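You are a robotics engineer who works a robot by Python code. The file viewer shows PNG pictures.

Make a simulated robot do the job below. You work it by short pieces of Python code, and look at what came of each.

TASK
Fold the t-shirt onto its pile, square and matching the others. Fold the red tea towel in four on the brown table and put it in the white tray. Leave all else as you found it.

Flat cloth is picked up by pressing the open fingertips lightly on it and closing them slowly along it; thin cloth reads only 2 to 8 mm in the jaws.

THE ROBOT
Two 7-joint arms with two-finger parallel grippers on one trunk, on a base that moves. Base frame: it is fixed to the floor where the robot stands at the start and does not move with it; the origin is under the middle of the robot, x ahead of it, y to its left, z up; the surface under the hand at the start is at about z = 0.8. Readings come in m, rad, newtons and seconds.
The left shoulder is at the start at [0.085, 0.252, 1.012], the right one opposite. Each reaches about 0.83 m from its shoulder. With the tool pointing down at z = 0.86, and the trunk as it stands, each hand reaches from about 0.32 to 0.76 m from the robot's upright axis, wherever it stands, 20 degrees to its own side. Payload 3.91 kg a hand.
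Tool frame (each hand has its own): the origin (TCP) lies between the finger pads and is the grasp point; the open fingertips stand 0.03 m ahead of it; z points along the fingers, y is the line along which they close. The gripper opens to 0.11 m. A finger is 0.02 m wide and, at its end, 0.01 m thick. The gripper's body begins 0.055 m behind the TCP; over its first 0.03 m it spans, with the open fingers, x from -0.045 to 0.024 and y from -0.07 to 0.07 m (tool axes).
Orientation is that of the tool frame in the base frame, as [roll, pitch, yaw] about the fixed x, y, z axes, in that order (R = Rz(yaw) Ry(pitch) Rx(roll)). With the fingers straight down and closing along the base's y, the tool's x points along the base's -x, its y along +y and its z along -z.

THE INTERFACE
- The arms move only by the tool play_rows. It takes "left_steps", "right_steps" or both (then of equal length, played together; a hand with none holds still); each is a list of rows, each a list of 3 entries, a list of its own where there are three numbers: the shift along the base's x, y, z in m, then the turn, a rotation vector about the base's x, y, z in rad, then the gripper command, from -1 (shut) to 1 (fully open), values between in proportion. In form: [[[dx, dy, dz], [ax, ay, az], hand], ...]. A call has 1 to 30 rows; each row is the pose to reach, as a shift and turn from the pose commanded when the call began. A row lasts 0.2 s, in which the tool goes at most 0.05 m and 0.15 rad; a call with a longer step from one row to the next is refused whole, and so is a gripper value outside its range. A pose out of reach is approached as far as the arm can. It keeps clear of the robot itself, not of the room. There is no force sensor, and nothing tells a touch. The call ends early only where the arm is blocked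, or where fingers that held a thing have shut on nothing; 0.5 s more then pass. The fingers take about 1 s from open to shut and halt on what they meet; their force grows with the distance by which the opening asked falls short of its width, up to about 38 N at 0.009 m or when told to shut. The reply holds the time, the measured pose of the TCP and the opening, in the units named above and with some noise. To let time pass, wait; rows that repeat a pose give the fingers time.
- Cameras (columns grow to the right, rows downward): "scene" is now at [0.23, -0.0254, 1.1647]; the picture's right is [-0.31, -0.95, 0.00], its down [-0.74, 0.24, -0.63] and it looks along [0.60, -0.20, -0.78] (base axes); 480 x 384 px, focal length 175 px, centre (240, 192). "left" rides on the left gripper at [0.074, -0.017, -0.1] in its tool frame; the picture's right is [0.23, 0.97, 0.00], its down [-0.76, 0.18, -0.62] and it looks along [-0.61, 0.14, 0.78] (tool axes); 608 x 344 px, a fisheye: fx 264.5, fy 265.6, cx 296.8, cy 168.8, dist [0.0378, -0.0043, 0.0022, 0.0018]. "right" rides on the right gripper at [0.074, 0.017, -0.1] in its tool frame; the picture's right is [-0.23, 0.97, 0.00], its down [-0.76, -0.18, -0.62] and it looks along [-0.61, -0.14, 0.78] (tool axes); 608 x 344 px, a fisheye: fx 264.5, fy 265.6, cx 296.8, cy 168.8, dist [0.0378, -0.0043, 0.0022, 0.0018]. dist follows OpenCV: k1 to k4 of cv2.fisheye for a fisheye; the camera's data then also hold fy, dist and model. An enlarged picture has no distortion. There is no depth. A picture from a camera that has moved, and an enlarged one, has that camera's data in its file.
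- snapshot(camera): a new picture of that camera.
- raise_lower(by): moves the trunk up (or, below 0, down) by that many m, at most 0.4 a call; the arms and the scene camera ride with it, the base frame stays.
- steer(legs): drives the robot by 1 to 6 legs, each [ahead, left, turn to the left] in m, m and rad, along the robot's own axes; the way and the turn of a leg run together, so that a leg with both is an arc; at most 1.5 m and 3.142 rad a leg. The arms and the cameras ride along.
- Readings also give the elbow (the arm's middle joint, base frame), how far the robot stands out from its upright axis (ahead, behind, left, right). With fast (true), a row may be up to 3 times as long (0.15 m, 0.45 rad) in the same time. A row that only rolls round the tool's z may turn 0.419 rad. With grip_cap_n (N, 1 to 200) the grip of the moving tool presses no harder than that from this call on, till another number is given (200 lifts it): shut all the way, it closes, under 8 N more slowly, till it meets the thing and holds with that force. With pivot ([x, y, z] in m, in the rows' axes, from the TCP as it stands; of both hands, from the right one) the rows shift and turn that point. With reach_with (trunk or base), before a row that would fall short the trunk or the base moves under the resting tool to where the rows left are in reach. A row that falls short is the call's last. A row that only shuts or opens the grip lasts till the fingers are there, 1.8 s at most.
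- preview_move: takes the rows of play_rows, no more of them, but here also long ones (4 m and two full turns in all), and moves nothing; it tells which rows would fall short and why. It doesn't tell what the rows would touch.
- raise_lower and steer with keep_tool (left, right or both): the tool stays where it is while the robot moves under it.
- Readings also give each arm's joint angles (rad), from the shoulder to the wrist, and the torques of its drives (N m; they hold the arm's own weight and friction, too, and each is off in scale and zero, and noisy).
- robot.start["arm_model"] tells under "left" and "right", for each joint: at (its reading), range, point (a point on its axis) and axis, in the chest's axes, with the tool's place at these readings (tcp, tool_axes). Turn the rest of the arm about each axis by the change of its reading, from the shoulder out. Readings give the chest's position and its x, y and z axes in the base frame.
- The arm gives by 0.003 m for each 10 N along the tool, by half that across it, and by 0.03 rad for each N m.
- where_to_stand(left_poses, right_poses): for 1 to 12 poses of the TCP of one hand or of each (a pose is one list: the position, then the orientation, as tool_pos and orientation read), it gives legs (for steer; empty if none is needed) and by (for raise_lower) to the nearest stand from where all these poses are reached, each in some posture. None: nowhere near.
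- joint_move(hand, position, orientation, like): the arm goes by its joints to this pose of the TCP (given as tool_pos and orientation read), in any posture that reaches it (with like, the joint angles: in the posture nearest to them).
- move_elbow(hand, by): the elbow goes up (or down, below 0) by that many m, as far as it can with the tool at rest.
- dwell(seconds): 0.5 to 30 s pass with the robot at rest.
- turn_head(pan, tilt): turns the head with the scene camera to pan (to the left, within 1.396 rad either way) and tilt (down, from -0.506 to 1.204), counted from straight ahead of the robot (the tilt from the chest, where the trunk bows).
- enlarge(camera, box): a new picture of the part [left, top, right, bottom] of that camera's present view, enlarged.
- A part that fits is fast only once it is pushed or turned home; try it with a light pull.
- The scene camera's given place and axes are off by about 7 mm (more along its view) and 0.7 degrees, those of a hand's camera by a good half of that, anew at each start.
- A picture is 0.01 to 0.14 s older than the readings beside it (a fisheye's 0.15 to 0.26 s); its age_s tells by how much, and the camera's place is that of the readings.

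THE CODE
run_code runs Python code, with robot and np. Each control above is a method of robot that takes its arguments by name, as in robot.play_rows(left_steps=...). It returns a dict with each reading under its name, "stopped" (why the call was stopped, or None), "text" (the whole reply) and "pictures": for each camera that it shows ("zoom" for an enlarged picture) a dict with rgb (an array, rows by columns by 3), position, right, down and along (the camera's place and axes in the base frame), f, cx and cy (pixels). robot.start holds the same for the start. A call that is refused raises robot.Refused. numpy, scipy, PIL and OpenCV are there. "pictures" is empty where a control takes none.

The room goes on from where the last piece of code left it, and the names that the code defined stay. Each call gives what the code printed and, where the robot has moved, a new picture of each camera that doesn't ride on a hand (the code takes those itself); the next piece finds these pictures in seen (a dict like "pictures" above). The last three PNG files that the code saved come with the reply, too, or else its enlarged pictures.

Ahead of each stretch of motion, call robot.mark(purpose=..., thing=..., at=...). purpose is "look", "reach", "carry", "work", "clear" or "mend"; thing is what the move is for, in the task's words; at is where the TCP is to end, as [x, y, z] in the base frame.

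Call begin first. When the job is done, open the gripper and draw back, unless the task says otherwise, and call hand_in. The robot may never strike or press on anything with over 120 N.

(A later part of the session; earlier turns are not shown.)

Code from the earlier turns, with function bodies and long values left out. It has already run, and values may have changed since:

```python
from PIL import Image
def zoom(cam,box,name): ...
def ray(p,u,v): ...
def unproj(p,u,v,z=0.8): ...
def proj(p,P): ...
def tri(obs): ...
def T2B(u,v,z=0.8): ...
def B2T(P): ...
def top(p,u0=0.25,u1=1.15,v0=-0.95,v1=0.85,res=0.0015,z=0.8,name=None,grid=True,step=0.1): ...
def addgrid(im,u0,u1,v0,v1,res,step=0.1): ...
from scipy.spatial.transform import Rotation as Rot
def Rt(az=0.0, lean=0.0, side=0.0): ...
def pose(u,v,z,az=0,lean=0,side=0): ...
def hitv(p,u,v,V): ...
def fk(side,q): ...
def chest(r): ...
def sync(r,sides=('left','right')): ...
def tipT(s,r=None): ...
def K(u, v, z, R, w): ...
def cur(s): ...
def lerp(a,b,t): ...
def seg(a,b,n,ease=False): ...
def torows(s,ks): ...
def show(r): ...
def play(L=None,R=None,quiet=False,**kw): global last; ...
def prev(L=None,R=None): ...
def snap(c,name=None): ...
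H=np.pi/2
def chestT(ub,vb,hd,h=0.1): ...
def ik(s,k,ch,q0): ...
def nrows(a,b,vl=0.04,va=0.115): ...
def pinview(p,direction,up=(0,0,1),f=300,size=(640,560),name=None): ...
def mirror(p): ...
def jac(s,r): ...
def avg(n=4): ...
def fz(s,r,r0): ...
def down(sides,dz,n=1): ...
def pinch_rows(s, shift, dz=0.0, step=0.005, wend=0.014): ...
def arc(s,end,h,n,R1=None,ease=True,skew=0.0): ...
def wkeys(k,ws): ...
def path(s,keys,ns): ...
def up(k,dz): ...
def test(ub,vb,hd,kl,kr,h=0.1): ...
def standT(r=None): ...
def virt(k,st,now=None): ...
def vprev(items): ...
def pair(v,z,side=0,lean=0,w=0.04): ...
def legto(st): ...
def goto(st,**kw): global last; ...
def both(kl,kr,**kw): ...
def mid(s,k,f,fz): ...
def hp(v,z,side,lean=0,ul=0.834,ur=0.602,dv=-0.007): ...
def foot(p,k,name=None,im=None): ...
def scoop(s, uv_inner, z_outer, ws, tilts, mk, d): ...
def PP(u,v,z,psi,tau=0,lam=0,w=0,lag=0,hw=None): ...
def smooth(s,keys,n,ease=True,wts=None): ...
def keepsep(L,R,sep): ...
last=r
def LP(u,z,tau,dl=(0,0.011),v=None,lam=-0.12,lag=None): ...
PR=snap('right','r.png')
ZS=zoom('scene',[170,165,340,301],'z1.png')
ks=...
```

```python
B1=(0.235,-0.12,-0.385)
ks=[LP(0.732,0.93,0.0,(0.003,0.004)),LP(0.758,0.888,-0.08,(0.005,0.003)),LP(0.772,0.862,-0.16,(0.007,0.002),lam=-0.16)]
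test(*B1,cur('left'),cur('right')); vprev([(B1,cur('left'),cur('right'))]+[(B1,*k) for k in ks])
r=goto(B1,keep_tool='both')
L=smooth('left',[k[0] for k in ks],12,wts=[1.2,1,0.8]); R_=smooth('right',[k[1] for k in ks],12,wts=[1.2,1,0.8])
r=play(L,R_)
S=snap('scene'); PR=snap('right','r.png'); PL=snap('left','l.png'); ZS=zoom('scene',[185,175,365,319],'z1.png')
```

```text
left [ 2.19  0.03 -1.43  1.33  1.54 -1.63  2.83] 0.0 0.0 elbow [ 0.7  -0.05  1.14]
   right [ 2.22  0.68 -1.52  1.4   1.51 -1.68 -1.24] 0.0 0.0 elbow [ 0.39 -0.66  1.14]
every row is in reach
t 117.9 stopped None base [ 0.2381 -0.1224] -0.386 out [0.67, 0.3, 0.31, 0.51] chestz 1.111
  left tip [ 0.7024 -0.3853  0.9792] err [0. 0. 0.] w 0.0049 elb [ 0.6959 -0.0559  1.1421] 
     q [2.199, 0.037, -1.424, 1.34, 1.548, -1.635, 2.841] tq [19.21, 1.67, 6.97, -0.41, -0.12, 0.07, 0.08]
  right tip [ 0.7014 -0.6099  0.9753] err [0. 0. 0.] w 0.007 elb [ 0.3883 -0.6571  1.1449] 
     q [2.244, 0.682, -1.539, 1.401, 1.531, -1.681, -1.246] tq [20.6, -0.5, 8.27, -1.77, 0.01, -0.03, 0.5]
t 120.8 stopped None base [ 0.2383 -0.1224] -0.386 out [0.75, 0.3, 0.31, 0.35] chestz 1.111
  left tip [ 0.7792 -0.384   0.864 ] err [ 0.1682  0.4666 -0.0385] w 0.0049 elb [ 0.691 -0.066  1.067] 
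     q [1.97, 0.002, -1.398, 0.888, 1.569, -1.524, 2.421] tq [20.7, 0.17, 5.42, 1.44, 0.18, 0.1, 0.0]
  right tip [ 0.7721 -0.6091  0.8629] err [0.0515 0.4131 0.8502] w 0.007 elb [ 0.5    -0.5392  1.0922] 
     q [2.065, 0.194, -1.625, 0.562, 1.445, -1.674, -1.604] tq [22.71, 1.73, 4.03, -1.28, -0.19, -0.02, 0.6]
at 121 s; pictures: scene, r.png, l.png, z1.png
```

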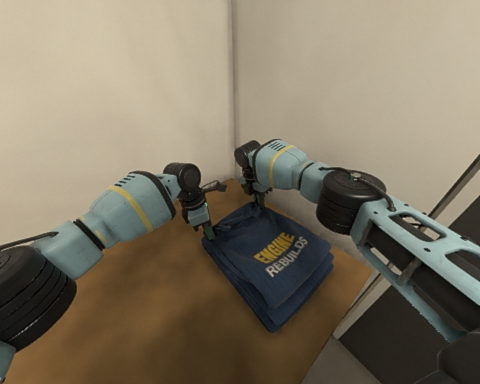

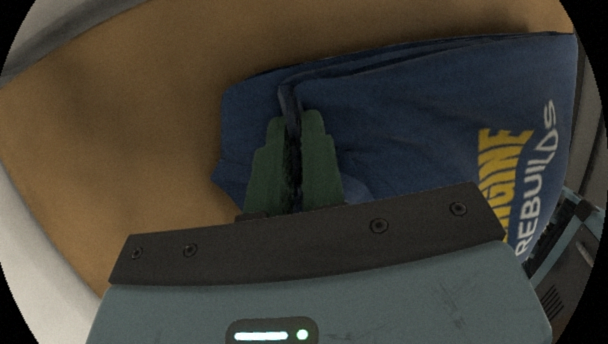

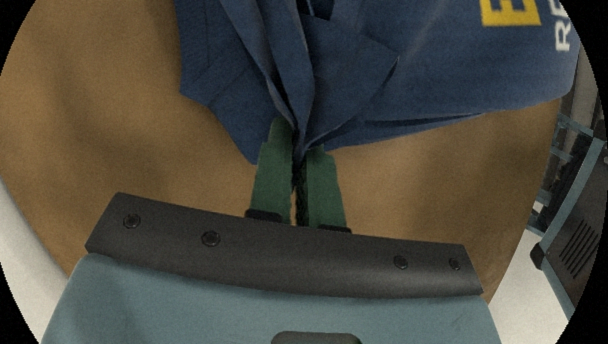

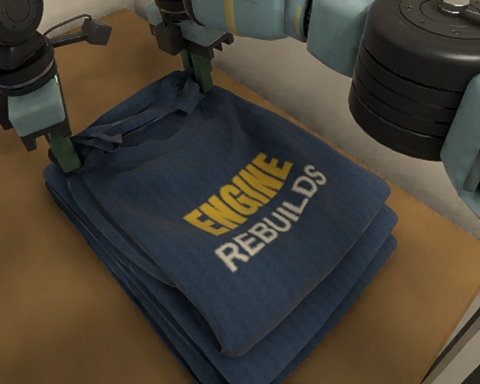

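```python
a=top(ZS,u0=0.42,u1=0.9,v0=-0.70,v1=-0.3,res=0.0008,step=0.05,z=0.85)
b=top(PR,u0=0.42,u1=0.9,v0=-0.70,v1=-0.3,res=0.0008,step=0.05,z=0.845)
c=top(PL,u0=0.42,u1=0.9,v0=-0.70,v1=-0.3,res=0.0008,step=0.05,z=0.845)
Image.fromarray(np.hstack([a,b,c])).save('t1.png')
for a,b in [((322,170),(550,98)),((292,166),(531,127)),((281,152),(479,128)),((390,187),(576,34))]:
    X,e=tri([(ZS,*a),(PR,*b)]); print(B2T(X),e)
for a,b in [((232,272),(571,46)),((201,232),(540,22)),((183,217),(481,25)),((232,356),(571,92))]:
    X,e=tri([(ZS,*a),(PL,*b)]); print(B2T(X),e)
z=zoom('scene',[195,190,285,262],'z2.png')
```

```text
[ 0.5652 -0.5928  0.8728] [np.float64(0.0011), np.float64(0.0011)]
[ 0.5894 -0.572   0.8731] [np.float64(0.0007), np.float64(0.0007)]
[ 0.6242 -0.5813  0.8575] [np.float64(0.0132), np.float64(0.0132)]
[ 0.508  -0.6416  0.8611] [np.float64(0.0), np.float64(0.0)]
[ 0.5486 -0.4227  0.8784] [np.float64(0.0047), np.float64(0.0047)]
[ 0.5951 -0.4357  0.8745] [np.float64(0.0005), np.float64(0.0005)]
[ 0.6308 -0.4376  0.851 ] [np.float64(0.0078), np.float64(0.0078)]
[ 0.5075 -0.3774  0.8627] [np.float64(0.0062), np.float64(0.0062)]
at 121 s; pictures: t1.png, z2.png
```

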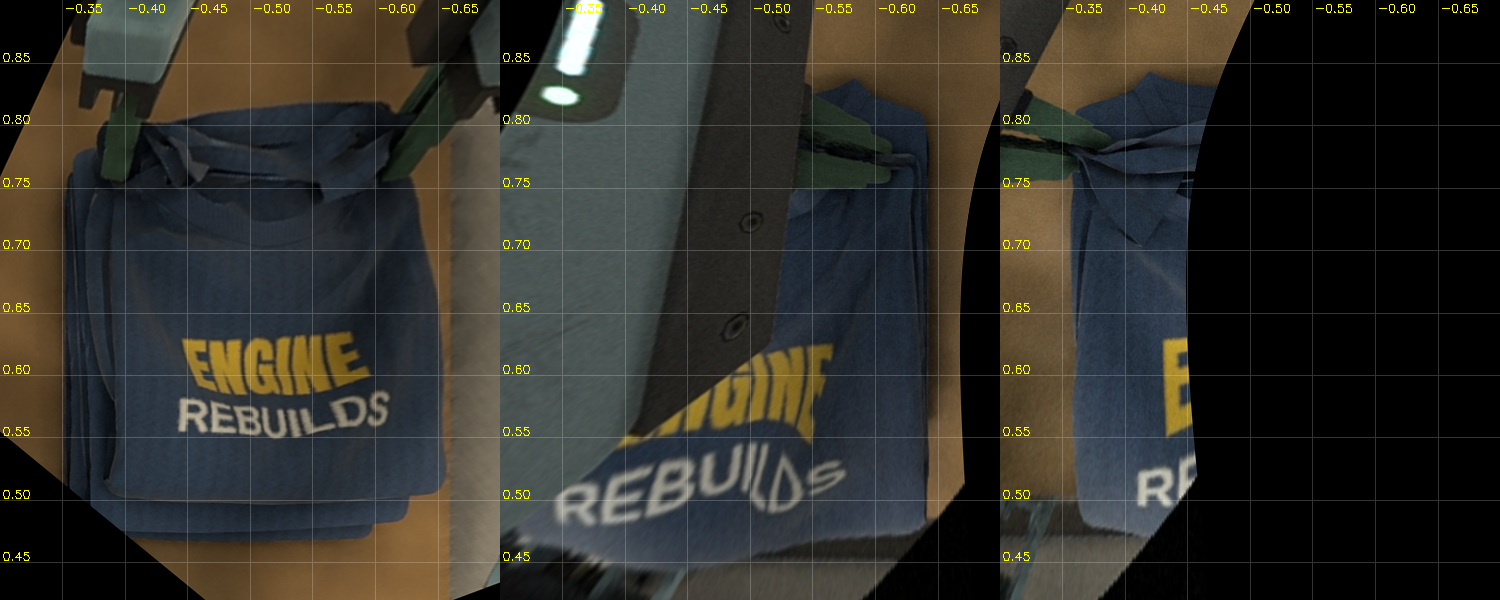

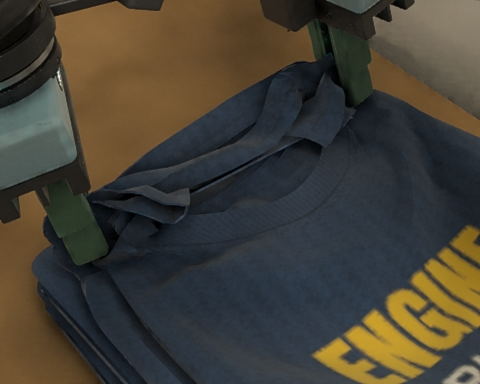

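```python
z=zoom('scene',[215,255,315,335],'z1.png'); z=zoom('scene',[255,220,345,292],'z2.png'); z=zoom('right',[400,0,600,150],'z3.png')
```

```text
at 121 s; pictures: z1.png, z2.png, z3.png
```

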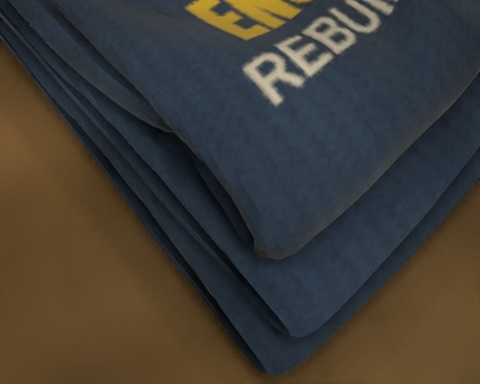

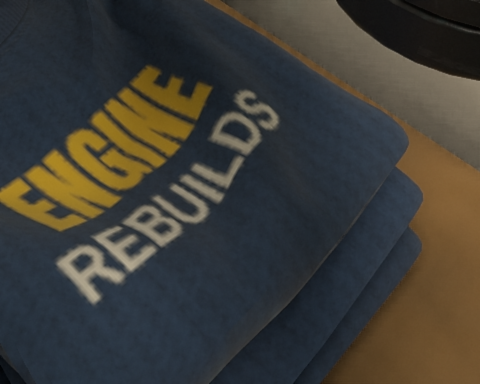

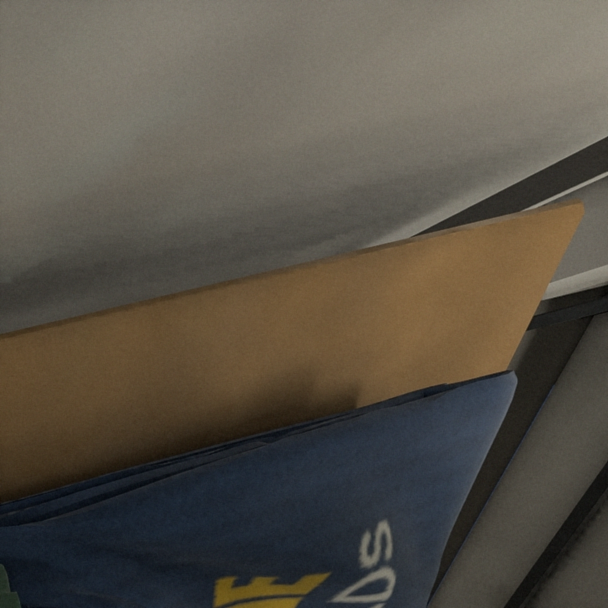

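```python
qL=last['left_joint angles']; qR=last['right_joint angles']
B2=(0.28,-0.15,-0.30)
HW=0.116
ks=[LP(0.776,0.856,-0.32,(0.007,0.002),lam=-0.16,lag=0.35),LP(0.778,0.852,-0.48,(0.007,0.002),lam=-0.16,lag=0.28)]
test(*B2,cur('left'),cur('right')); test(*B2,*ks[-1])
vprev([(B2,cur('left'),cur('right'))]+[(B2,*k) for k in ks]+[(B2,*LP(0.81,0.856,-0.3,(0.007,0.002),lam=-0.16,lag=0.28)),(B2,*LP(0.86,0.85,-0.05,(0.007,0.002),lam=-0.16,lag=0.28))])
```

```text
left [ 1.94  0.01 -1.42  1.12  1.56 -1.51  2.55] 0.0 0.0 elbow [ 0.73 -0.05  1.06]
   right [ 2.06  0.58 -1.62  1.22  1.47 -1.71 -1.25] 0.0 0.0 elbow [ 0.51 -0.65  1.1 ]
   left [ 1.89 -0.13 -1.32  0.65  1.73 -1.67  2.41] 0.0 0.0 elbow [ 0.71 -0.09  1.05]
   right [ 2.01  0.24 -1.68  0.57  1.48 -1.93 -1.6 ] 0.0 0.0 elbow [ 0.57 -0.56  1.08]
every row is in reach
at 121 s; pictures: scene
```

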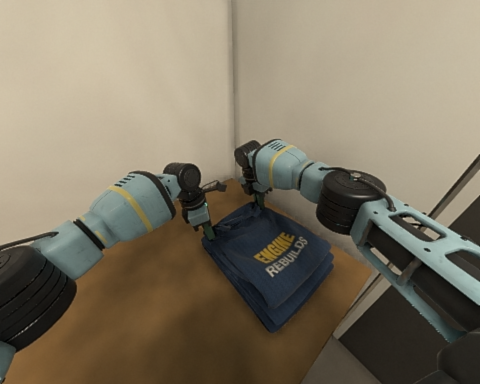

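```python
r=goto(B2,keep_tool='both')
L=smooth('left',[k[0] for k in ks],7); R_=smooth('right',[k[1] for k in ks],7)
r=play(L,R_,quiet=True)
def opening(s,ws,sgn,dz=0):
    k=cur(s); y=k['R'][:,1]; y=y*np.sign(B2T(y)[0])*sgn
    return [dict(tip=k['tip']+np.array([y[0],y[1],0])*(w-0.006)/2*0.8+np.array([0,0,dz*(i+1)/len(ws)]),R=k['R'],w=w) for i,w in enumerate(ws)]
z=zoom('scene',[195,180,305,268],'z1.png')
r=play(opening('left',[0.02,0.035,0.05,0.05],1,0.008),opening('right',[0.02,0.035,0.05,0.05],1,0.008))
PR=snap('right','r.png'); PL=snap('left','l.png'); 
```

```text
t 122.8 stopped None base [ 0.2792 -0.1443] -0.302 out [0.68, 0.3, 0.31, 0.48] chestz 1.1105
  left tip [ 0.7796 -0.3845  0.8641] err [0. 0. 0.] w 0.0049 elb [ 0.7277 -0.0537  1.0628] 
     q [1.965, 0.007, -1.433, 1.1, 1.585, -1.506, 2.545] tq [20.38, -0.53, 6.28, 1.51, 0.08, 0.17, 0.06]
  right tip [ 0.7725 -0.6093  0.8631] err [0. 0. 0.] w 0.007 elb [ 0.5078 -0.6452  1.096 ] 
     q [2.08, 0.567, -1.632, 1.203, 1.484, -1.709, -1.257] tq [20.06, 0.78, 6.93, -1.48, -0.1, -0.14, 0.59]
t 126.5 stopped None base [ 0.2793 -0.1444] -0.302 out [0.76, 0.3, 0.32, 0.34] chestz 1.1102
  left tip [ 0.7992 -0.386   0.8592] err [-1.1178 -0.1554 -2.8399] w 0.0504 elb [ 0.6857 -0.1298  1.0682] 
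     q [1.963, -0.257, -1.33, 0.344, 1.754, -1.71, 2.25] tq [20.85, -1.12, 2.29, 2.22, 0.37, 0.0, 0.05]
  right tip [ 0.7873 -0.613   0.8575] err [-6.3281  0.0352 -2.4622] w 0.0497 elb [ 0.5917 -0.4981  1.074 ] 
     q [2.025, 0.052, -1.724, 0.185, 1.466, -1.92, -1.808] tq [22.47, -0.13, 2.01, -1.36, 0.07, 0.55, 0.6]
at 127 s; pictures: scene, z1.png, r.png, l.png
```

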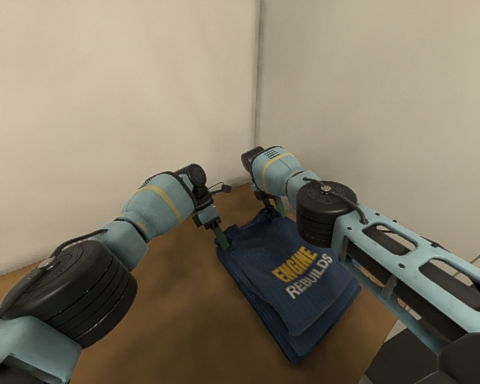

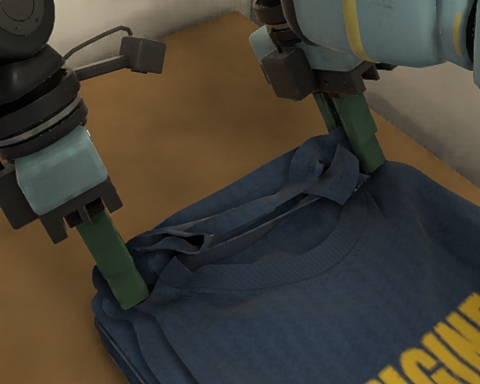

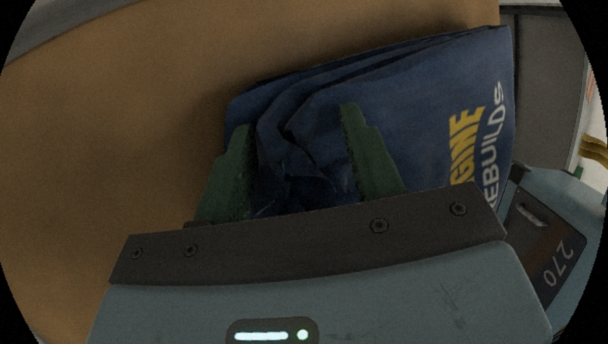

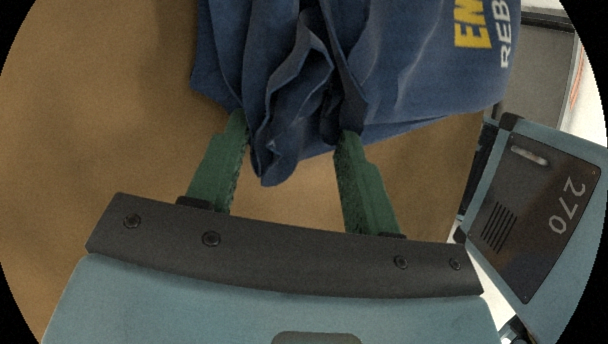

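```python
sync(last)
z=zoom('scene',[205,195,305,275],'z1.png'); ZR=zoom('right',[200,40,420,230],'z2.png'); ZL=zoom('left',[180,0,420,210],'z3.png')
for s in('left','right'):
    k=cur(s); print(s,[B2T(k['tip']+sg*k['R'][:,1]*k['w']/2) for sg in(-1,1)])
```

```text
left [array([ 0.8211, -0.3927,  0.849 ]), array([ 0.7774, -0.3792,  0.8693])]
right [array([ 0.8094, -0.613 ,  0.846 ]), array([ 0.7651, -0.6129,  0.8691])]
at 127 s; pictures: z1.png, z2.png, z3.png
```

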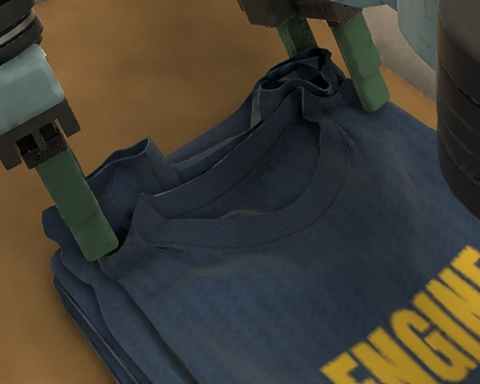

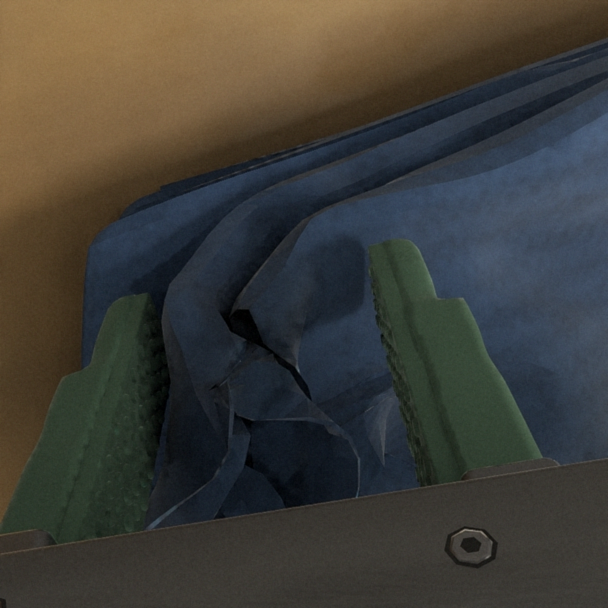

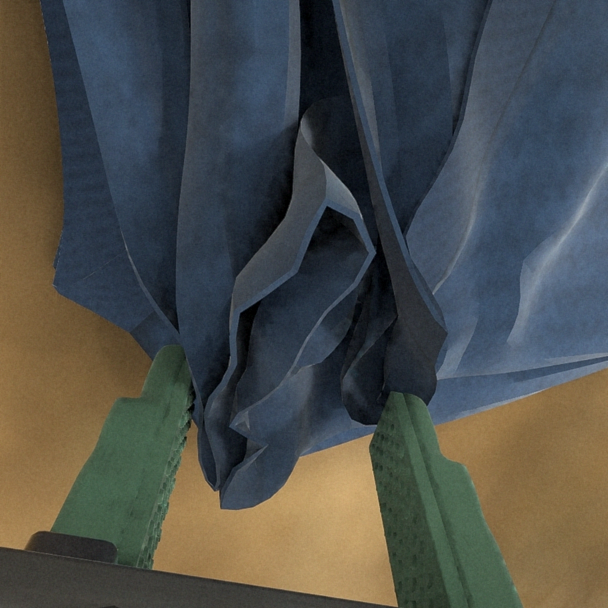

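```python
robot.mark(purpose='work',thing='t-shirt',at=list(T2B(0.89,-0.598,0.885)))
def NF(u,v,z,tau,w=0.05,lag=0,lam=-0.12):
    R=Rt(H,lam,-tau); R=Rot.from_rotvec(R[:,2]*lag).as_matrix()@R; y=R[:,1]*np.sign(B2T(R[:,1])[0])
    return dict(tip=T2B(u,v,z)+y*w/2,R=R,w=w)
kL=[NF(0.790,-0.388,0.858,-0.25,lag=0.3),NF(0.815,-0.396,0.851,-0.05,lag=0.33),NF(0.865,-0.40,0.849,0.15,lag=0.35),NF(0.88,-0.40,0.865,0.2,lag=0.35)]
kR=[NF(0.778,-0.610,0.857,-0.25),NF(0.805,-0.603,0.849,-0.05),NF(0.86,-0.598,0.847,0.15),NF(0.875,-0.598,0.863,0.2)]
L=smooth('left',kL,14,wts=[1,1,1.3,0.5]); R_=smooth('right',kR,14,wts=[1,1,1.3,0.5])
prev(L,R_)
r=play(L,R_)
z=zoom('scene',[205,195,305,275],'z1.png'); PR=snap('right','r.png'); PL=snap('left','l.png')
```

```text
every row is in reach
t 130.9 stopped None base [ 0.2793 -0.1444] -0.302 out [0.77, 0.3, 0.32, 0.41] chestz 1.1099
  left tip [ 0.9035 -0.4079  0.8705] err [ 0.6784  0.6049 -0.1516] w 0.0504 elb [ 0.6931 -0.1209  1.091 ] 
     q [2.059, -0.223, -1.562, 0.572, 1.415, -1.354, 2.318] tq [21.72, 0.14, 3.5, 0.5, -0.18, 0.25, 0.06]
  right tip [ 0.9008 -0.5973  0.867 ] err [ 1.2567  0.7255 -0.9573] w 0.05 elb [ 0.5497 -0.5941  1.0891] 
     q [2.056, 0.37, -1.562, 0.843, 1.393, -1.374, -1.368] tq [23.63, 1.61, 6.19, -0.9, 0.03, 0.16, 0.57]
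at 131 s; pictures: scene, z1.png, r.png, l.png
```

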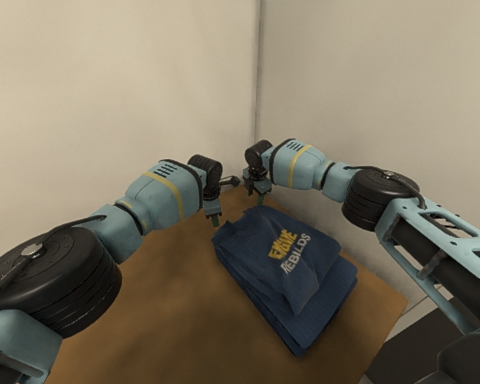

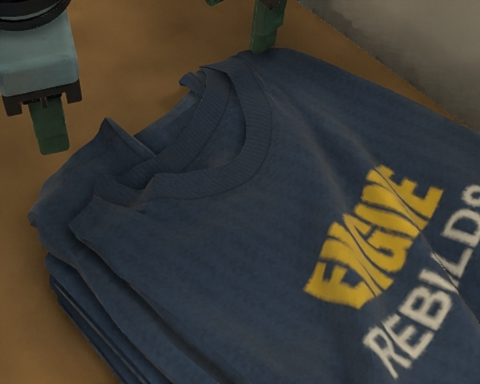

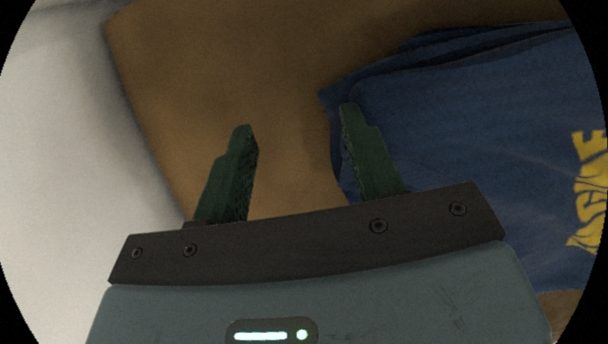

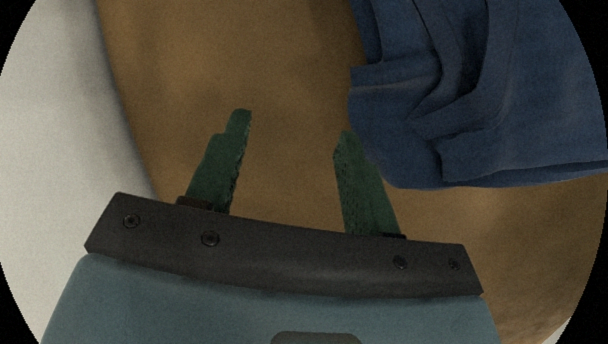

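```python
ZS=zoom('scene',[195,195,395,355],'z1.png')
a=top(ZS,u0=0.42,u1=0.95,v0=-0.70,v1=-0.3,res=0.0008,step=0.05,z=0.85)
b=top(PR,u0=0.42,u1=0.95,v0=-0.70,v1=-0.3,res=0.0008,step=0.05,z=0.84)
c=top(PL,u0=0.42,u1=0.95,v0=-0.70,v1=-0.3,res=0.0008,step=0.05,z=0.84)
Image.fromarray(np.hstack([a,b,c])).save('t1.png')
```

```text
at 131 s; pictures: z1.png, t1.png
```

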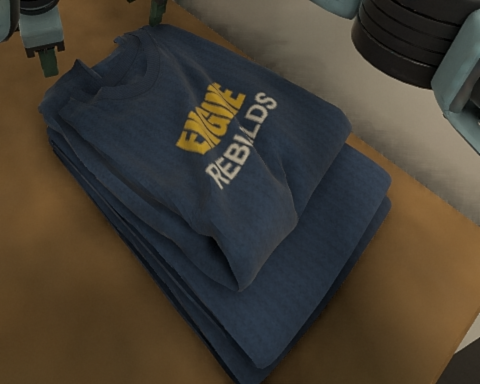

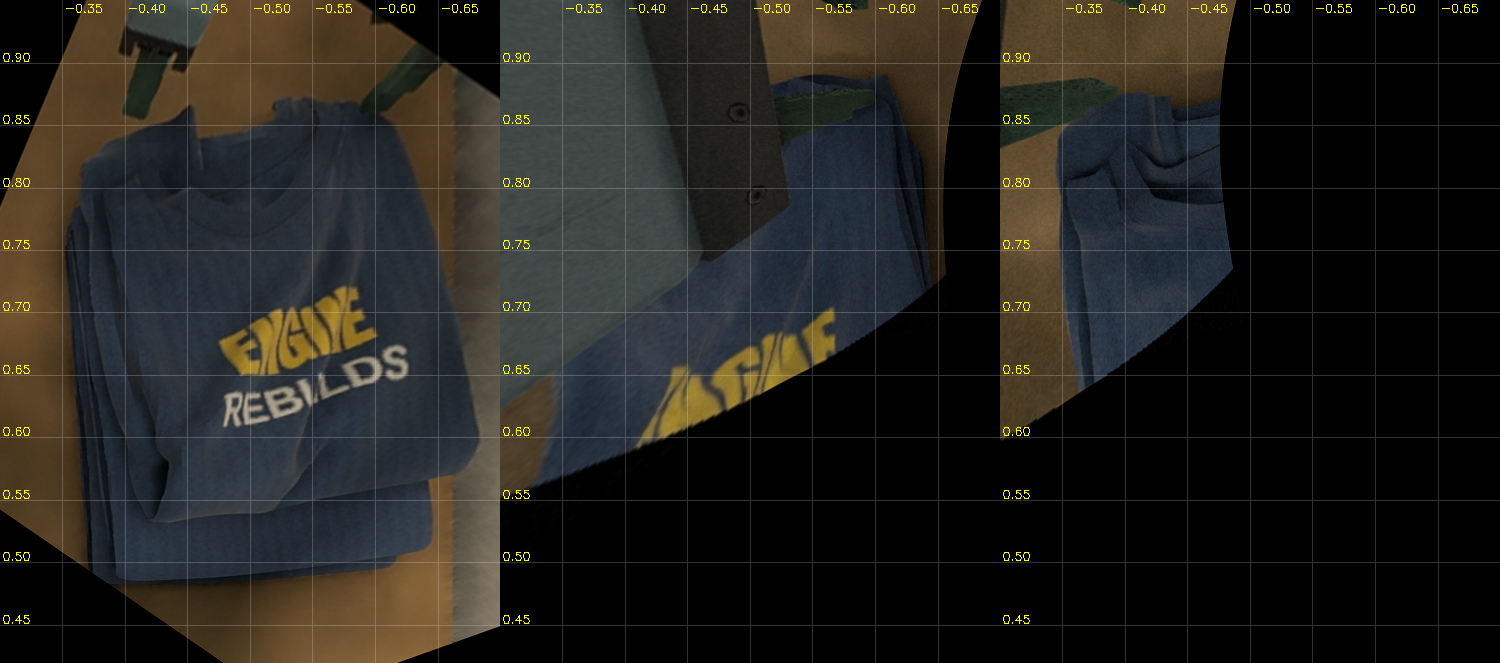

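```python
def FR(u,v,z,tau,w,yaw=0,lam=0): return K(u,v,z,Rt(H+yaw,lam,-tau),w)
def FL(u,v,z,tau,w,yaw=0,lam=0): return K(u,v,z,Rt(-H+yaw,lam,tau),w)
qR=last['right_joint angles']; qL=list(last['left_joint angles']); qL[6]=-0.9
for C in [(-0.05,-0.2,-0.35),(-0.08,-0.28,-0.25),(-0.03,-0.3,-0.2)]:
    print('==',C)
    test(*C,FL(0.545,-0.42,0.85,0.95,0.05),FR(0.575,-0.63,0.85,0.95,0.05))
    test(*C,FL(0.66,-0.39,1.06,0.95,0.0),FR(0.67,-0.615,1.06,0.95,0.0))
    test(*C,FL(0.475,-0.39,0.85,0.95,0.05),FR(0.485,-0.615,0.85,0.95,0.05))
```

```text
== (-0.05, -0.2, -0.35)
   left [ 1.93  0.02 -1.77  1.43  0.53 -1.62  0.31] 0.0 0.0 elbow [ 0.4  -0.12  1.05]
   right [ 1.65  0.69 -1.29  1.49  0.72 -0.7  -0.91] 0.0 0.0 elbow [ 0.1  -0.72  1.  ]
   left [ 2.29  0.12 -1.64  1.22  0.83 -1.49 -0.1 ] 0.0 0.0 elbow [ 0.41 -0.09  1.17]
   right [ 2.14  0.4  -1.38  1.02  1.22 -0.86 -1.22] 0.0 0.0 elbow [ 0.19 -0.67  1.13]
   left [ 1.89  0.06 -1.76  1.71  0.5  -1.84  0.42] 0.0 0.0 elbow [ 0.41 -0.11  1.04]
   right [ 1.53  0.9  -1.24  1.88  0.56 -0.81 -0.72] 0.0 0.0 elbow [ 0.03 -0.76  0.99]
== (-0.08, -0.28, -0.25)
   left [ 1.9   0.14 -1.73  1.55  0.45 -1.56  0.22] 0.0 0.0 elbow [ 0.37 -0.12  1.04]
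   right [ 1.62  0.66 -1.27  1.57  0.54 -0.84 -0.7 ] 0.0 0.0 elbow [ 0.13 -0.78  0.99]
   left [ 2.27  0.19 -1.6   1.26  0.82 -1.4  -0.2 ] 0.0 0.0 elbow [ 0.38 -0.1   1.17]
   right [ 2.14  0.4  -1.4   1.11  1.07 -0.92 -1.  ] 0.0 0.0 elbow [ 0.21 -0.72  1.13]
   left [ 1.86  0.21 -1.73  1.84  0.41 -1.77  0.32] 0.0 0.0 elbow [ 0.37 -0.09  1.03]
   right [ 1.52  0.84 -1.26  1.96  0.41 -0.98 -0.53] 0.0 0.0 elbow [ 0.07 -0.82  0.98]
== (-0.03, -0.3, -0.2)
   left [ 1.88  0.13 -1.73  1.71  0.42 -1.67  0.27] 0.0 0.0 elbow [ 0.41 -0.12  1.03]
   right [ 1.54  0.82 -1.26  1.86  0.43 -0.95 -0.54] 0.0 0.0 elbow [ 0.16 -0.82  0.99]
   left [ 2.26  0.22 -1.56  1.47  0.79 -1.52 -0.12] 0.0 0.0 elbow [ 0.42 -0.09  1.16]
   right [ 2.09  0.6  -1.33  1.49  0.93 -1.08 -0.8 ] 0.0 0.0 elbow [ 0.24 -0.78  1.11]
   left [ 1.83  0.17 -1.75  1.97  0.39 -1.89  0.37] 0.0 0.0 elbow [ 0.41 -0.11  1.02]
   right [ 1.49  0.99 -1.32  2.19  0.3  -1.08 -0.36] 0.0 0.0 elbow [ 0.11 -0.85  1.  ]
at 131 s; pictures: none, as the robot has not moved
```

```python
robot.mark(purpose='mend',thing='t-shirt',at=list(T2B(0.55,-0.62,0.87)))
C=(-0.07,-0.165,-0.39)
kl=K(0.885,-0.385,0.95,Rt(H-0.75,-0.1,-0.2),0.05); kr=K(0.895,-0.585,0.95,Rt(H,-0.12,-0.3),0.05)
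r=both(kl,kr,quiet=True)
r=goto(C)
r=robot.turn_head(pan=-0.25,tilt=0.68); last=r
S=snap('scene')
```

```text
t 135.5 stopped None base [-0.0749 -0.168 ] -0.383 out [0.75, 0.3, 0.31, 0.44] chestz 1.1099
  left tip [ 0.5128 -0.4567  0.9503] err [0. 0. 0.] w 0.0504 elb [ 0.3757 -0.1293  1.1271] 
     q [2.164, -0.045, -1.468, 0.819, 1.566, -1.471, 1.977] tq [21.66, 0.2, 5.19, 0.29, -0.01, 0.27, 0.03]
  right tip [ 0.5058 -0.6563  0.9483] err [0. 0. 0.] w 0.05 elb [ 0.1397 -0.6595  1.127 ] 
     q [2.175, 0.463, -1.543, 1.061, 1.398, -1.419, -1.246] tq [23.07, 1.18, 7.37, -0.86, -0.04, 0.23, 0.61]
at 137 s; pictures: scene
```

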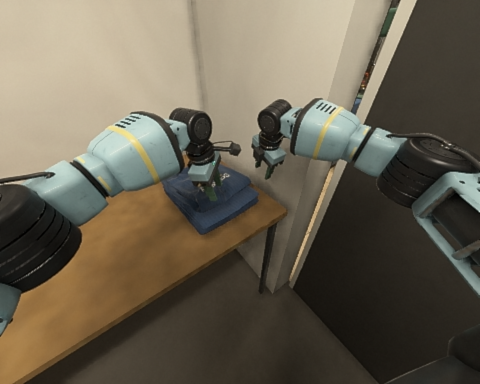

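```python
PR=snap('right','r.png'); PL=snap('left','l.png'); ZS=zoom('scene',[155,155,275,251],'z1.png')
```

```text
at 137 s; pictures: r.png, l.png, z1.png
```

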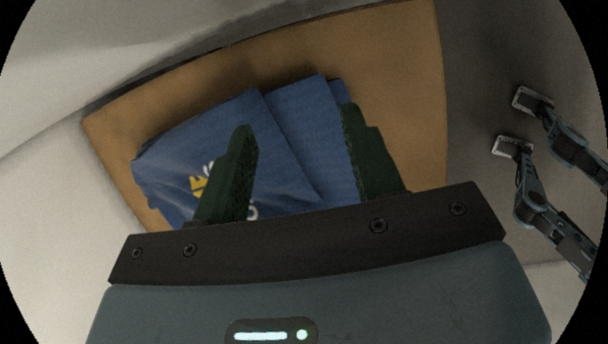

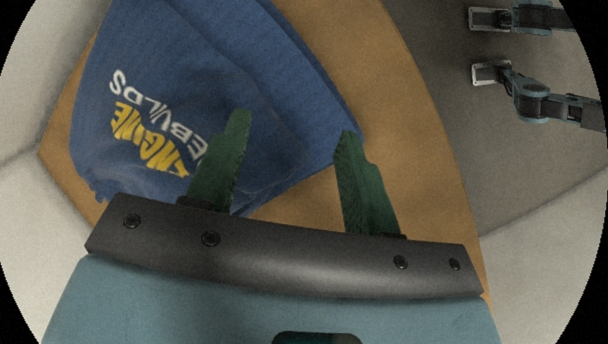

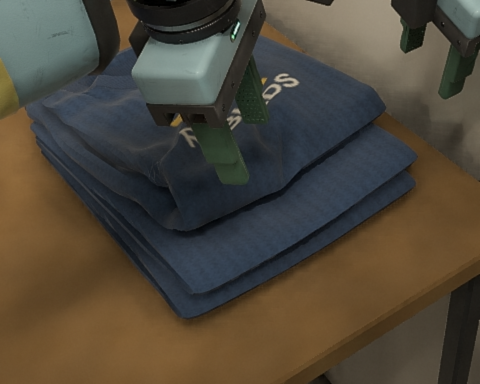

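```python
ZR=zoom('right',[230,50,370,170],'z2.png'); ZL=zoom('left',[230,70,390,230],'z3.png')
print('myNR',[ (B2T(x[0]),x[1]) for x in [tri([(ZS,385,106),(PR,257,88)])]])
print('topNR',[ (B2T(x[0]),x[1]) for x in [tri([(ZS,416,158),(PR,321,73)])]])
print('botNR',[ (B2T(x[0]),x[1]) for x in [tri([(ZS,415,184),(PR,342,80)])]])
print('myNL',[ (B2T(x[0]),x[1]) for x in [tri([(ZS,181,228),(PL,308,168)])]])
print('topNL',B2T(unproj(ZS,197,293,0.828)),'botNL',B2T(unproj(ZS,188,317,0.808)))
print('S',[ (B2T(x[0]),x[1]) for x in [tri([(ZS,296,76),(PL,118,71)])]])
```

```text
myNR [(array([ 0.5761, -0.6675,  0.8503]), [np.float64(0.0031), np.float64(0.0031)])]
topNR [(array([ 0.5184, -0.6614,  0.8204]), [np.float64(0.0038), np.float64(0.0038)])]
botNR [(array([ 0.5026, -0.6467,  0.8041]), [np.float64(0.0046), np.float64(0.0046)])]
myNL [(array([ 0.5467, -0.406 ,  0.8591]), [np.float64(0.0153), np.float64(0.0153)])]
topNL [ 0.484  -0.3985  0.828 ] botNL [ 0.4823 -0.3864  0.808 ]
S [(array([ 0.6646, -0.6067,  0.8655]), [np.float64(0.0092), np.float64(0.0092)])]
at 137 s; pictures: z2.png, z3.png
```

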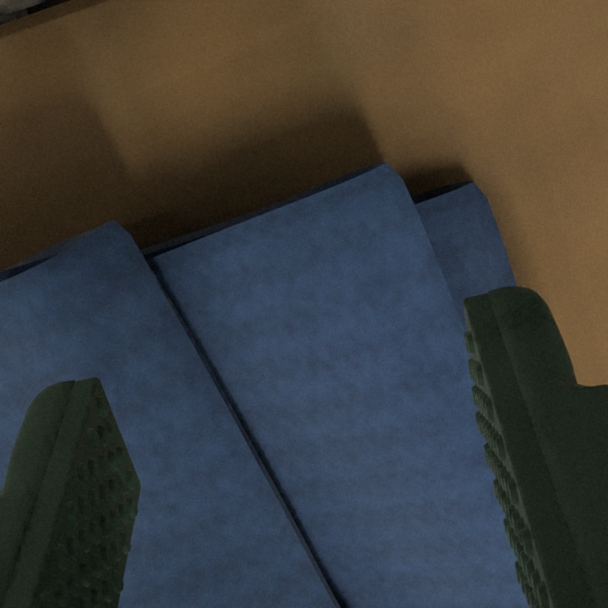

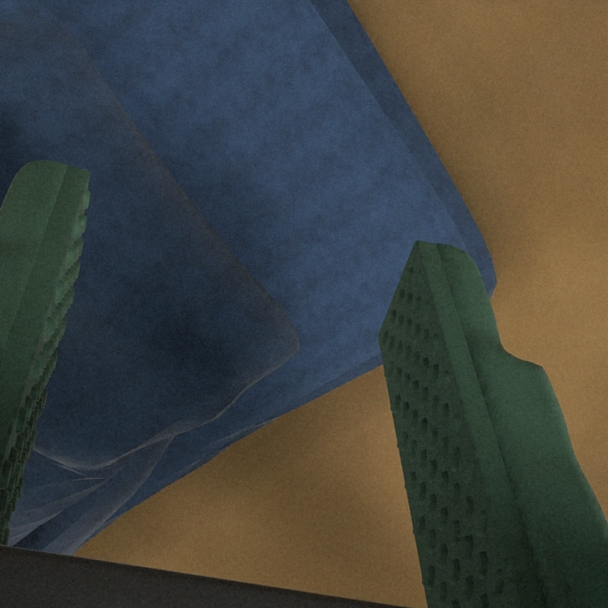

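```python
print('pile top left edge',B2T(unproj(ZS,[197,100,31],[293,192,126],0.826)))
print('pile bot left edge',B2T(unproj(ZS,[186,100,40],[318,216,152],0.803)))
print('myNL',B2T(tri([(ZS,178,229),(ZL,299,345)])[0]),tri([(ZS,178,229),(ZL,299,345)])[1])
for zz in (0.845,0.855): print(zz,'L',B2T(unproj(ZL,[299,200,75],[345,215,40],zz)),'R',B2T(unproj(ZR,[118,250,343],[222,445,605],zz)))
print('pile by L',B2T(unproj(ZL,[470,310],[262,0],0.828)),B2T(unproj(ZL,[380,75],[368,555],0.81)))
print('pile by R',B2T(unproj(ZR,[390,465,150],[165,310,255],0.826)))
a=top(ZS,u0=0.42,u1=0.95,v0=-0.72,v1=-0.3,res=0.0008,step=0.05,z=0.83)
b=top(PR,u0=0.42,u1=0.95,v0=-0.72,v1=-0.3,res=0.0008,step=0.05,z=0.84)
c=top(PL,u0=0.42,u1=0.95,v0=-0.72,v1=-0.3,res=0.0008,step=0.05,z=0.84)
Image.fromarray(np.hstack([a,b,c])).save('t1.png')
```

```text
pile top left edge [[ 0.4857 -0.399   0.826 ]
 [ 0.6502 -0.3816  0.826 ]
 [ 0.7943 -0.3618  0.826 ]]
pile bot left edge [[ 0.4862 -0.3858  0.803 ]
 [ 0.6444 -0.3741  0.803 ]
 [ 0.7765 -0.3594  0.803 ]]
myNL [ 0.5471 -0.4069  0.8521] [np.float64(0.01), np.float64(0.01)]
0.845 L [[ 0.5587 -0.3968  0.845 ]
 [ 0.5605 -0.445   0.845 ]
 [ 0.5607 -0.5009  0.845 ]] R [[ 0.5841 -0.6666  0.845 ]
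 [ 0.5709 -0.6028  0.845 ]
 [ 0.5602 -0.549   0.845 ]]
0.855 L [[ 0.5547 -0.4006  0.855 ]
 [ 0.5564 -0.4468  0.855 ]
 [ 0.5565 -0.5004  0.855 ]] R [[ 0.578  -0.6683  0.855 ]
 [ 0.5654 -0.6073  0.855 ]
 [ 0.5551 -0.5559  0.855 ]]
pile by L [[ 0.5067 -0.3886  0.828 ]
 [ 0.5071 -0.4744  0.828 ]] [[ 0.5537 -0.3625  0.81  ]
 [ 0.7076 -0.347   0.81  ]]
pile by R [[ 0.5204 -0.6598  0.826 ]
 [ 0.511  -0.6217  0.826 ]
 [ 0.5901 -0.653   0.826 ]]
at 137 s; pictures: t1.png
```

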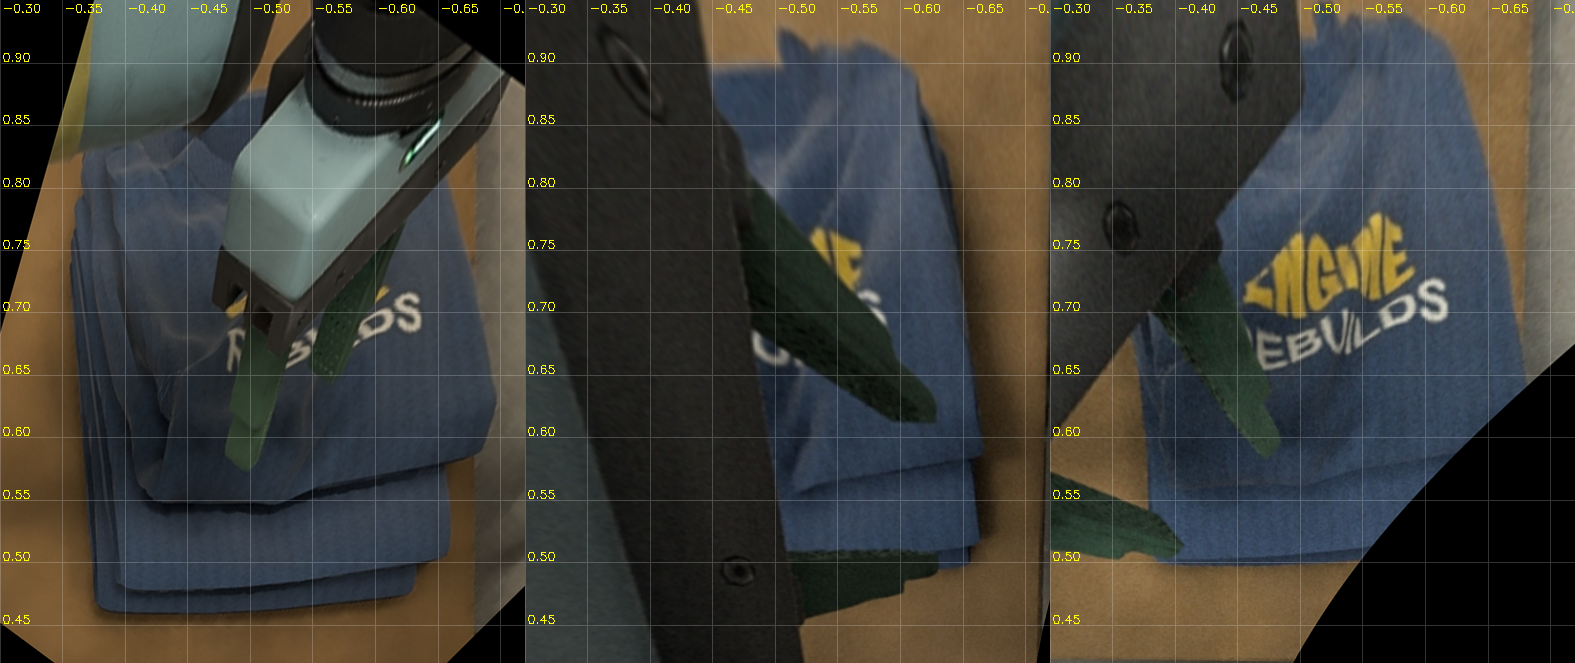

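```python
print('cam v',B2T(PR['position']))
def GR(tau,yaw=0.1,lam=-0.3): return Rt(H+yaw,lam,-tau)
def GL(tau,yaw=0.05,lam=0.15): return Rt(-H+yaw,lam,tau)
def LOW(u,v,z,R,w):
    y=R[:,1]*np.sign(B2T(R[:,1])[0]); return dict(tip=T2B(u,v,z)+y*w/2,R=R,w=w)
kr=LOW(0.545,-0.642,0.862,GR(0.75),0.04); kl=LOW(0.527,-0.424,0.862,GL(0.75),0.04)
for k in (kl,kr): print(B2T(k['R'][:,2]),'cam',B2T(k['tip']-0.13*k['R'][:,2]+0.074*k['R'][:,0]))
km=K(0.50,-0.405,0.925,Rt(-0.3,0.45,0.0),0.045)
L=smooth('left',[km,kl],26); R_=smooth('right',[lerp(cur('right'),kr,0.5),kr],26)
qL=last['left_joint angles']; qL=list(qL); qL[6]=0; qR=last['right_joint angles']; test(*standT(),kl,kr)
prev(L,R_)
print(max(np.linalg.norm(Rot.from_matrix(a['R']@b['R'].T).as_rotvec()) for a,b in zip(L[1:],L[:-1])))
```

```text
cam v [ 0.4439 -0.7074  1.0758]
[ 0.6806 -0.1156 -0.7235] cam [ 0.457  -0.3348  0.9616]
[ 0.6774 -0.229  -0.699 ] cam [ 0.4637 -0.6826  0.9825]
   left [ 2.12  0.04 -1.84  1.34  0.88 -1.33  0.28] 0.0 0.0 elbow [ 0.39 -0.1   1.11]
   right [ 1.93  0.55 -1.56  1.31  0.84 -0.92 -0.93] 0.0 0.0 elbow [ 0.12 -0.68  1.06]
every row is in reach
0.11855987838788187
at 137 s; pictures: scene
```

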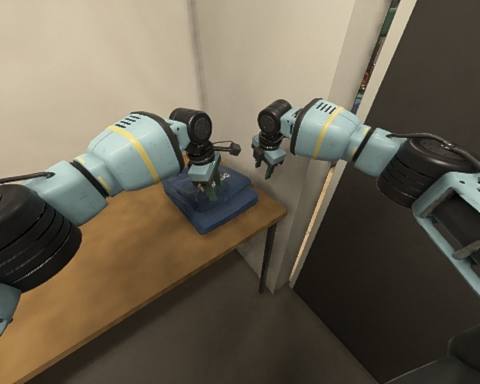

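```python
r=play(L,R_)
PR=snap('right'); PL=snap('left'); ZS=zoom('scene',[165,155,275,243],'z1.png')
ZR=zoom('right',[190,20,410,220],'z2.png'); ZL=zoom('left',[190,20,410,220],'z3.png')
```

```text
t 142.2 stopped None base [-0.0751 -0.1681] -0.383 out [0.78, 0.3, 0.32, 0.47] chestz 1.1096
  left tip [ 0.5417 -0.4234  0.8751] err [ 0.0703 -0.1239 -0.491 ] w 0.0416 elb [ 0.3848 -0.1094  1.144 ] 
     q [2.264, 0.012, -2.021, 1.368, 1.028, -1.227, 0.379] tq [19.19, 0.93, 6.43, -2.86, -0.65, -0.01, -0.06]
  right tip [ 0.5593 -0.6407  0.8759] err [-0.2536 -0.1565  0.286 ] w 0.0413 elb [ 0.118  -0.6805  1.069 ] 
     q [1.993, 0.55, -1.623, 1.321, 0.88, -0.906, -0.902] tq [21.39, 0.82, 8.42, 0.03, -0.31, 0.33, 0.56]
at 142 s; pictures: scene, z1.png, z2.png, z3.png
```

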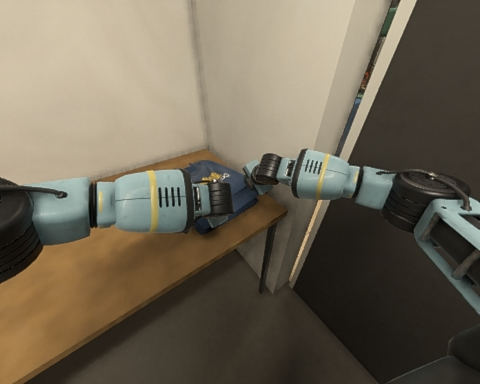

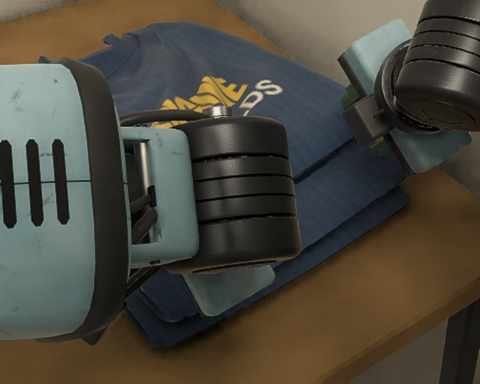

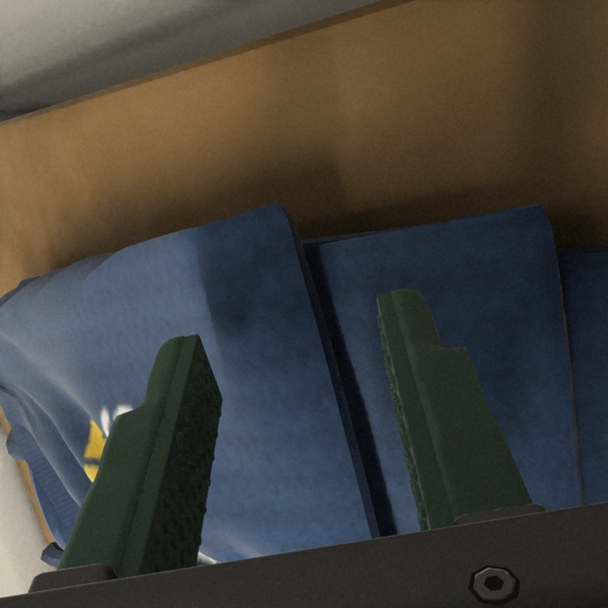

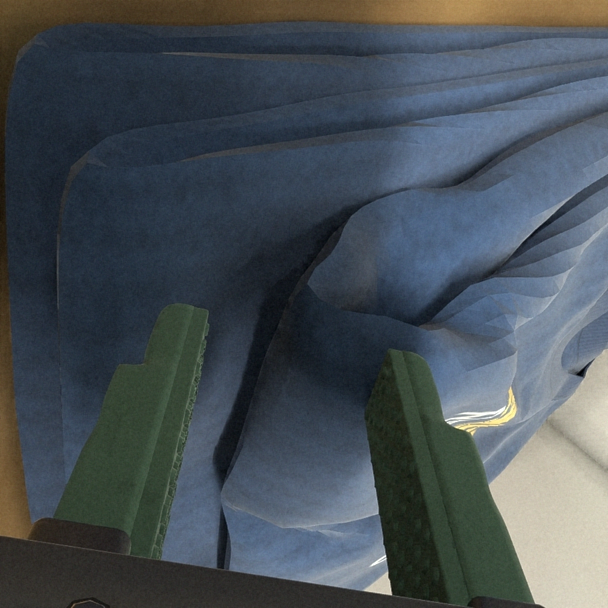

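```python
for zz in (0.835,0.845):
    print(zz,'L nose',B2T(unproj(ZL,[345,300,262,225],[218,278,370,490],zz)),'L crease',B2T(unproj(ZL,[400,470],[190,180],zz)))
    print(zz,'R nose',B2T(unproj(ZR,[285,320,370],[208,330,530],zz)))
print('R pile corner',B2T(tri([(ZR,543,207),(dict(rgb=0,**{k:v for k,v in S.items() if k!='rgb'}),259,194.5)])[0]))
print('pile corners L',B2T(unproj(ZL,[78,25],[160,35],0.826)),' R',B2T(unproj(ZR,543,207,0.826)))
```

```text
0.835 L nose [[ 0.596  -0.4171  0.835 ]
 [ 0.5837 -0.4363  0.835 ]
 [ 0.5787 -0.4733  0.835 ]
 [ 0.5779 -0.541   0.835 ]] L crease [[ 0.6193 -0.4102  0.835 ]
 [ 0.6607 -0.4102  0.835 ]]
0.835 R nose [[ 0.5998 -0.6676  0.835 ]
 [ 0.5919 -0.6301  0.835 ]
 [ 0.5803 -0.5577  0.835 ]]
0.845 L nose [[ 0.5826 -0.41    0.845 ]
 [ 0.5714 -0.4274  0.845 ]
 [ 0.5668 -0.4612  0.845 ]
 [ 0.5661 -0.5229  0.845 ]] L crease [[ 0.6039 -0.4037  0.845 ]
 [ 0.6416 -0.4036  0.845 ]]
0.845 R nose [[ 0.589  -0.6687  0.845 ]
 [ 0.5816 -0.634   0.845 ]
 [ 0.5709 -0.5669  0.845 ]]
R pile corner [ 0.5212 -0.6635  0.819 ]
pile corners L [[ 0.5113 -0.3982  0.826 ]
 [ 0.5006 -0.3752  0.826 ]]  R [ 0.523  -0.6627  0.826 ]
at 142 s; pictures: none, as the robot has not moved
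```

```python
RL,RR=GL(0.78),GR(0.78)
L=path('left',[LOW(0.542,-0.425,0.845,RL,0.056),LOW(0.561,-0.427,0.840,RL,0.056)],[3,3])
R_=path('right',[LOW(0.556,-0.641,0.843,RR,0.054),LOW(0.575,-0.642,0.838,RR,0.054)],[3,3])
r=play(L,R_)
ZR=zoom('right',[190,20,410,220],'z2.png'); ZL=zoom('left',[190,20,410,220],'z3.png')
```

```text
t 143.6 stopped None base [-0.0753 -0.168 ] -0.383 out [0.81, 0.3, 0.32, 0.44] chestz 1.111
  left tip [ 0.5742 -0.4255  0.8692] err [-6.6711  0.5295  9.5019] w 0.0546 elb [ 0.3832 -0.1166  1.1321] 
     q [2.224, -0.01, -2.047, 1.223, 1.026, -1.155, 0.291] tq [11.91, 2.59, 1.88, -3.26, -0.11, 0.56, 0.0]
  right tip [ 0.5895 -0.6408  0.8663] err [-4.5795 -0.6778  9.3265] w 0.0536 elb [ 0.1411 -0.6549  1.059 ] 
     q [1.958, 0.447, -1.614, 1.134, 0.878, -0.822, -0.951] tq [14.33, -1.2, 3.78, 0.2, 0.93, 0.51, 0.73]
at 144 s; pictures: scene, z2.png, z3.png
```

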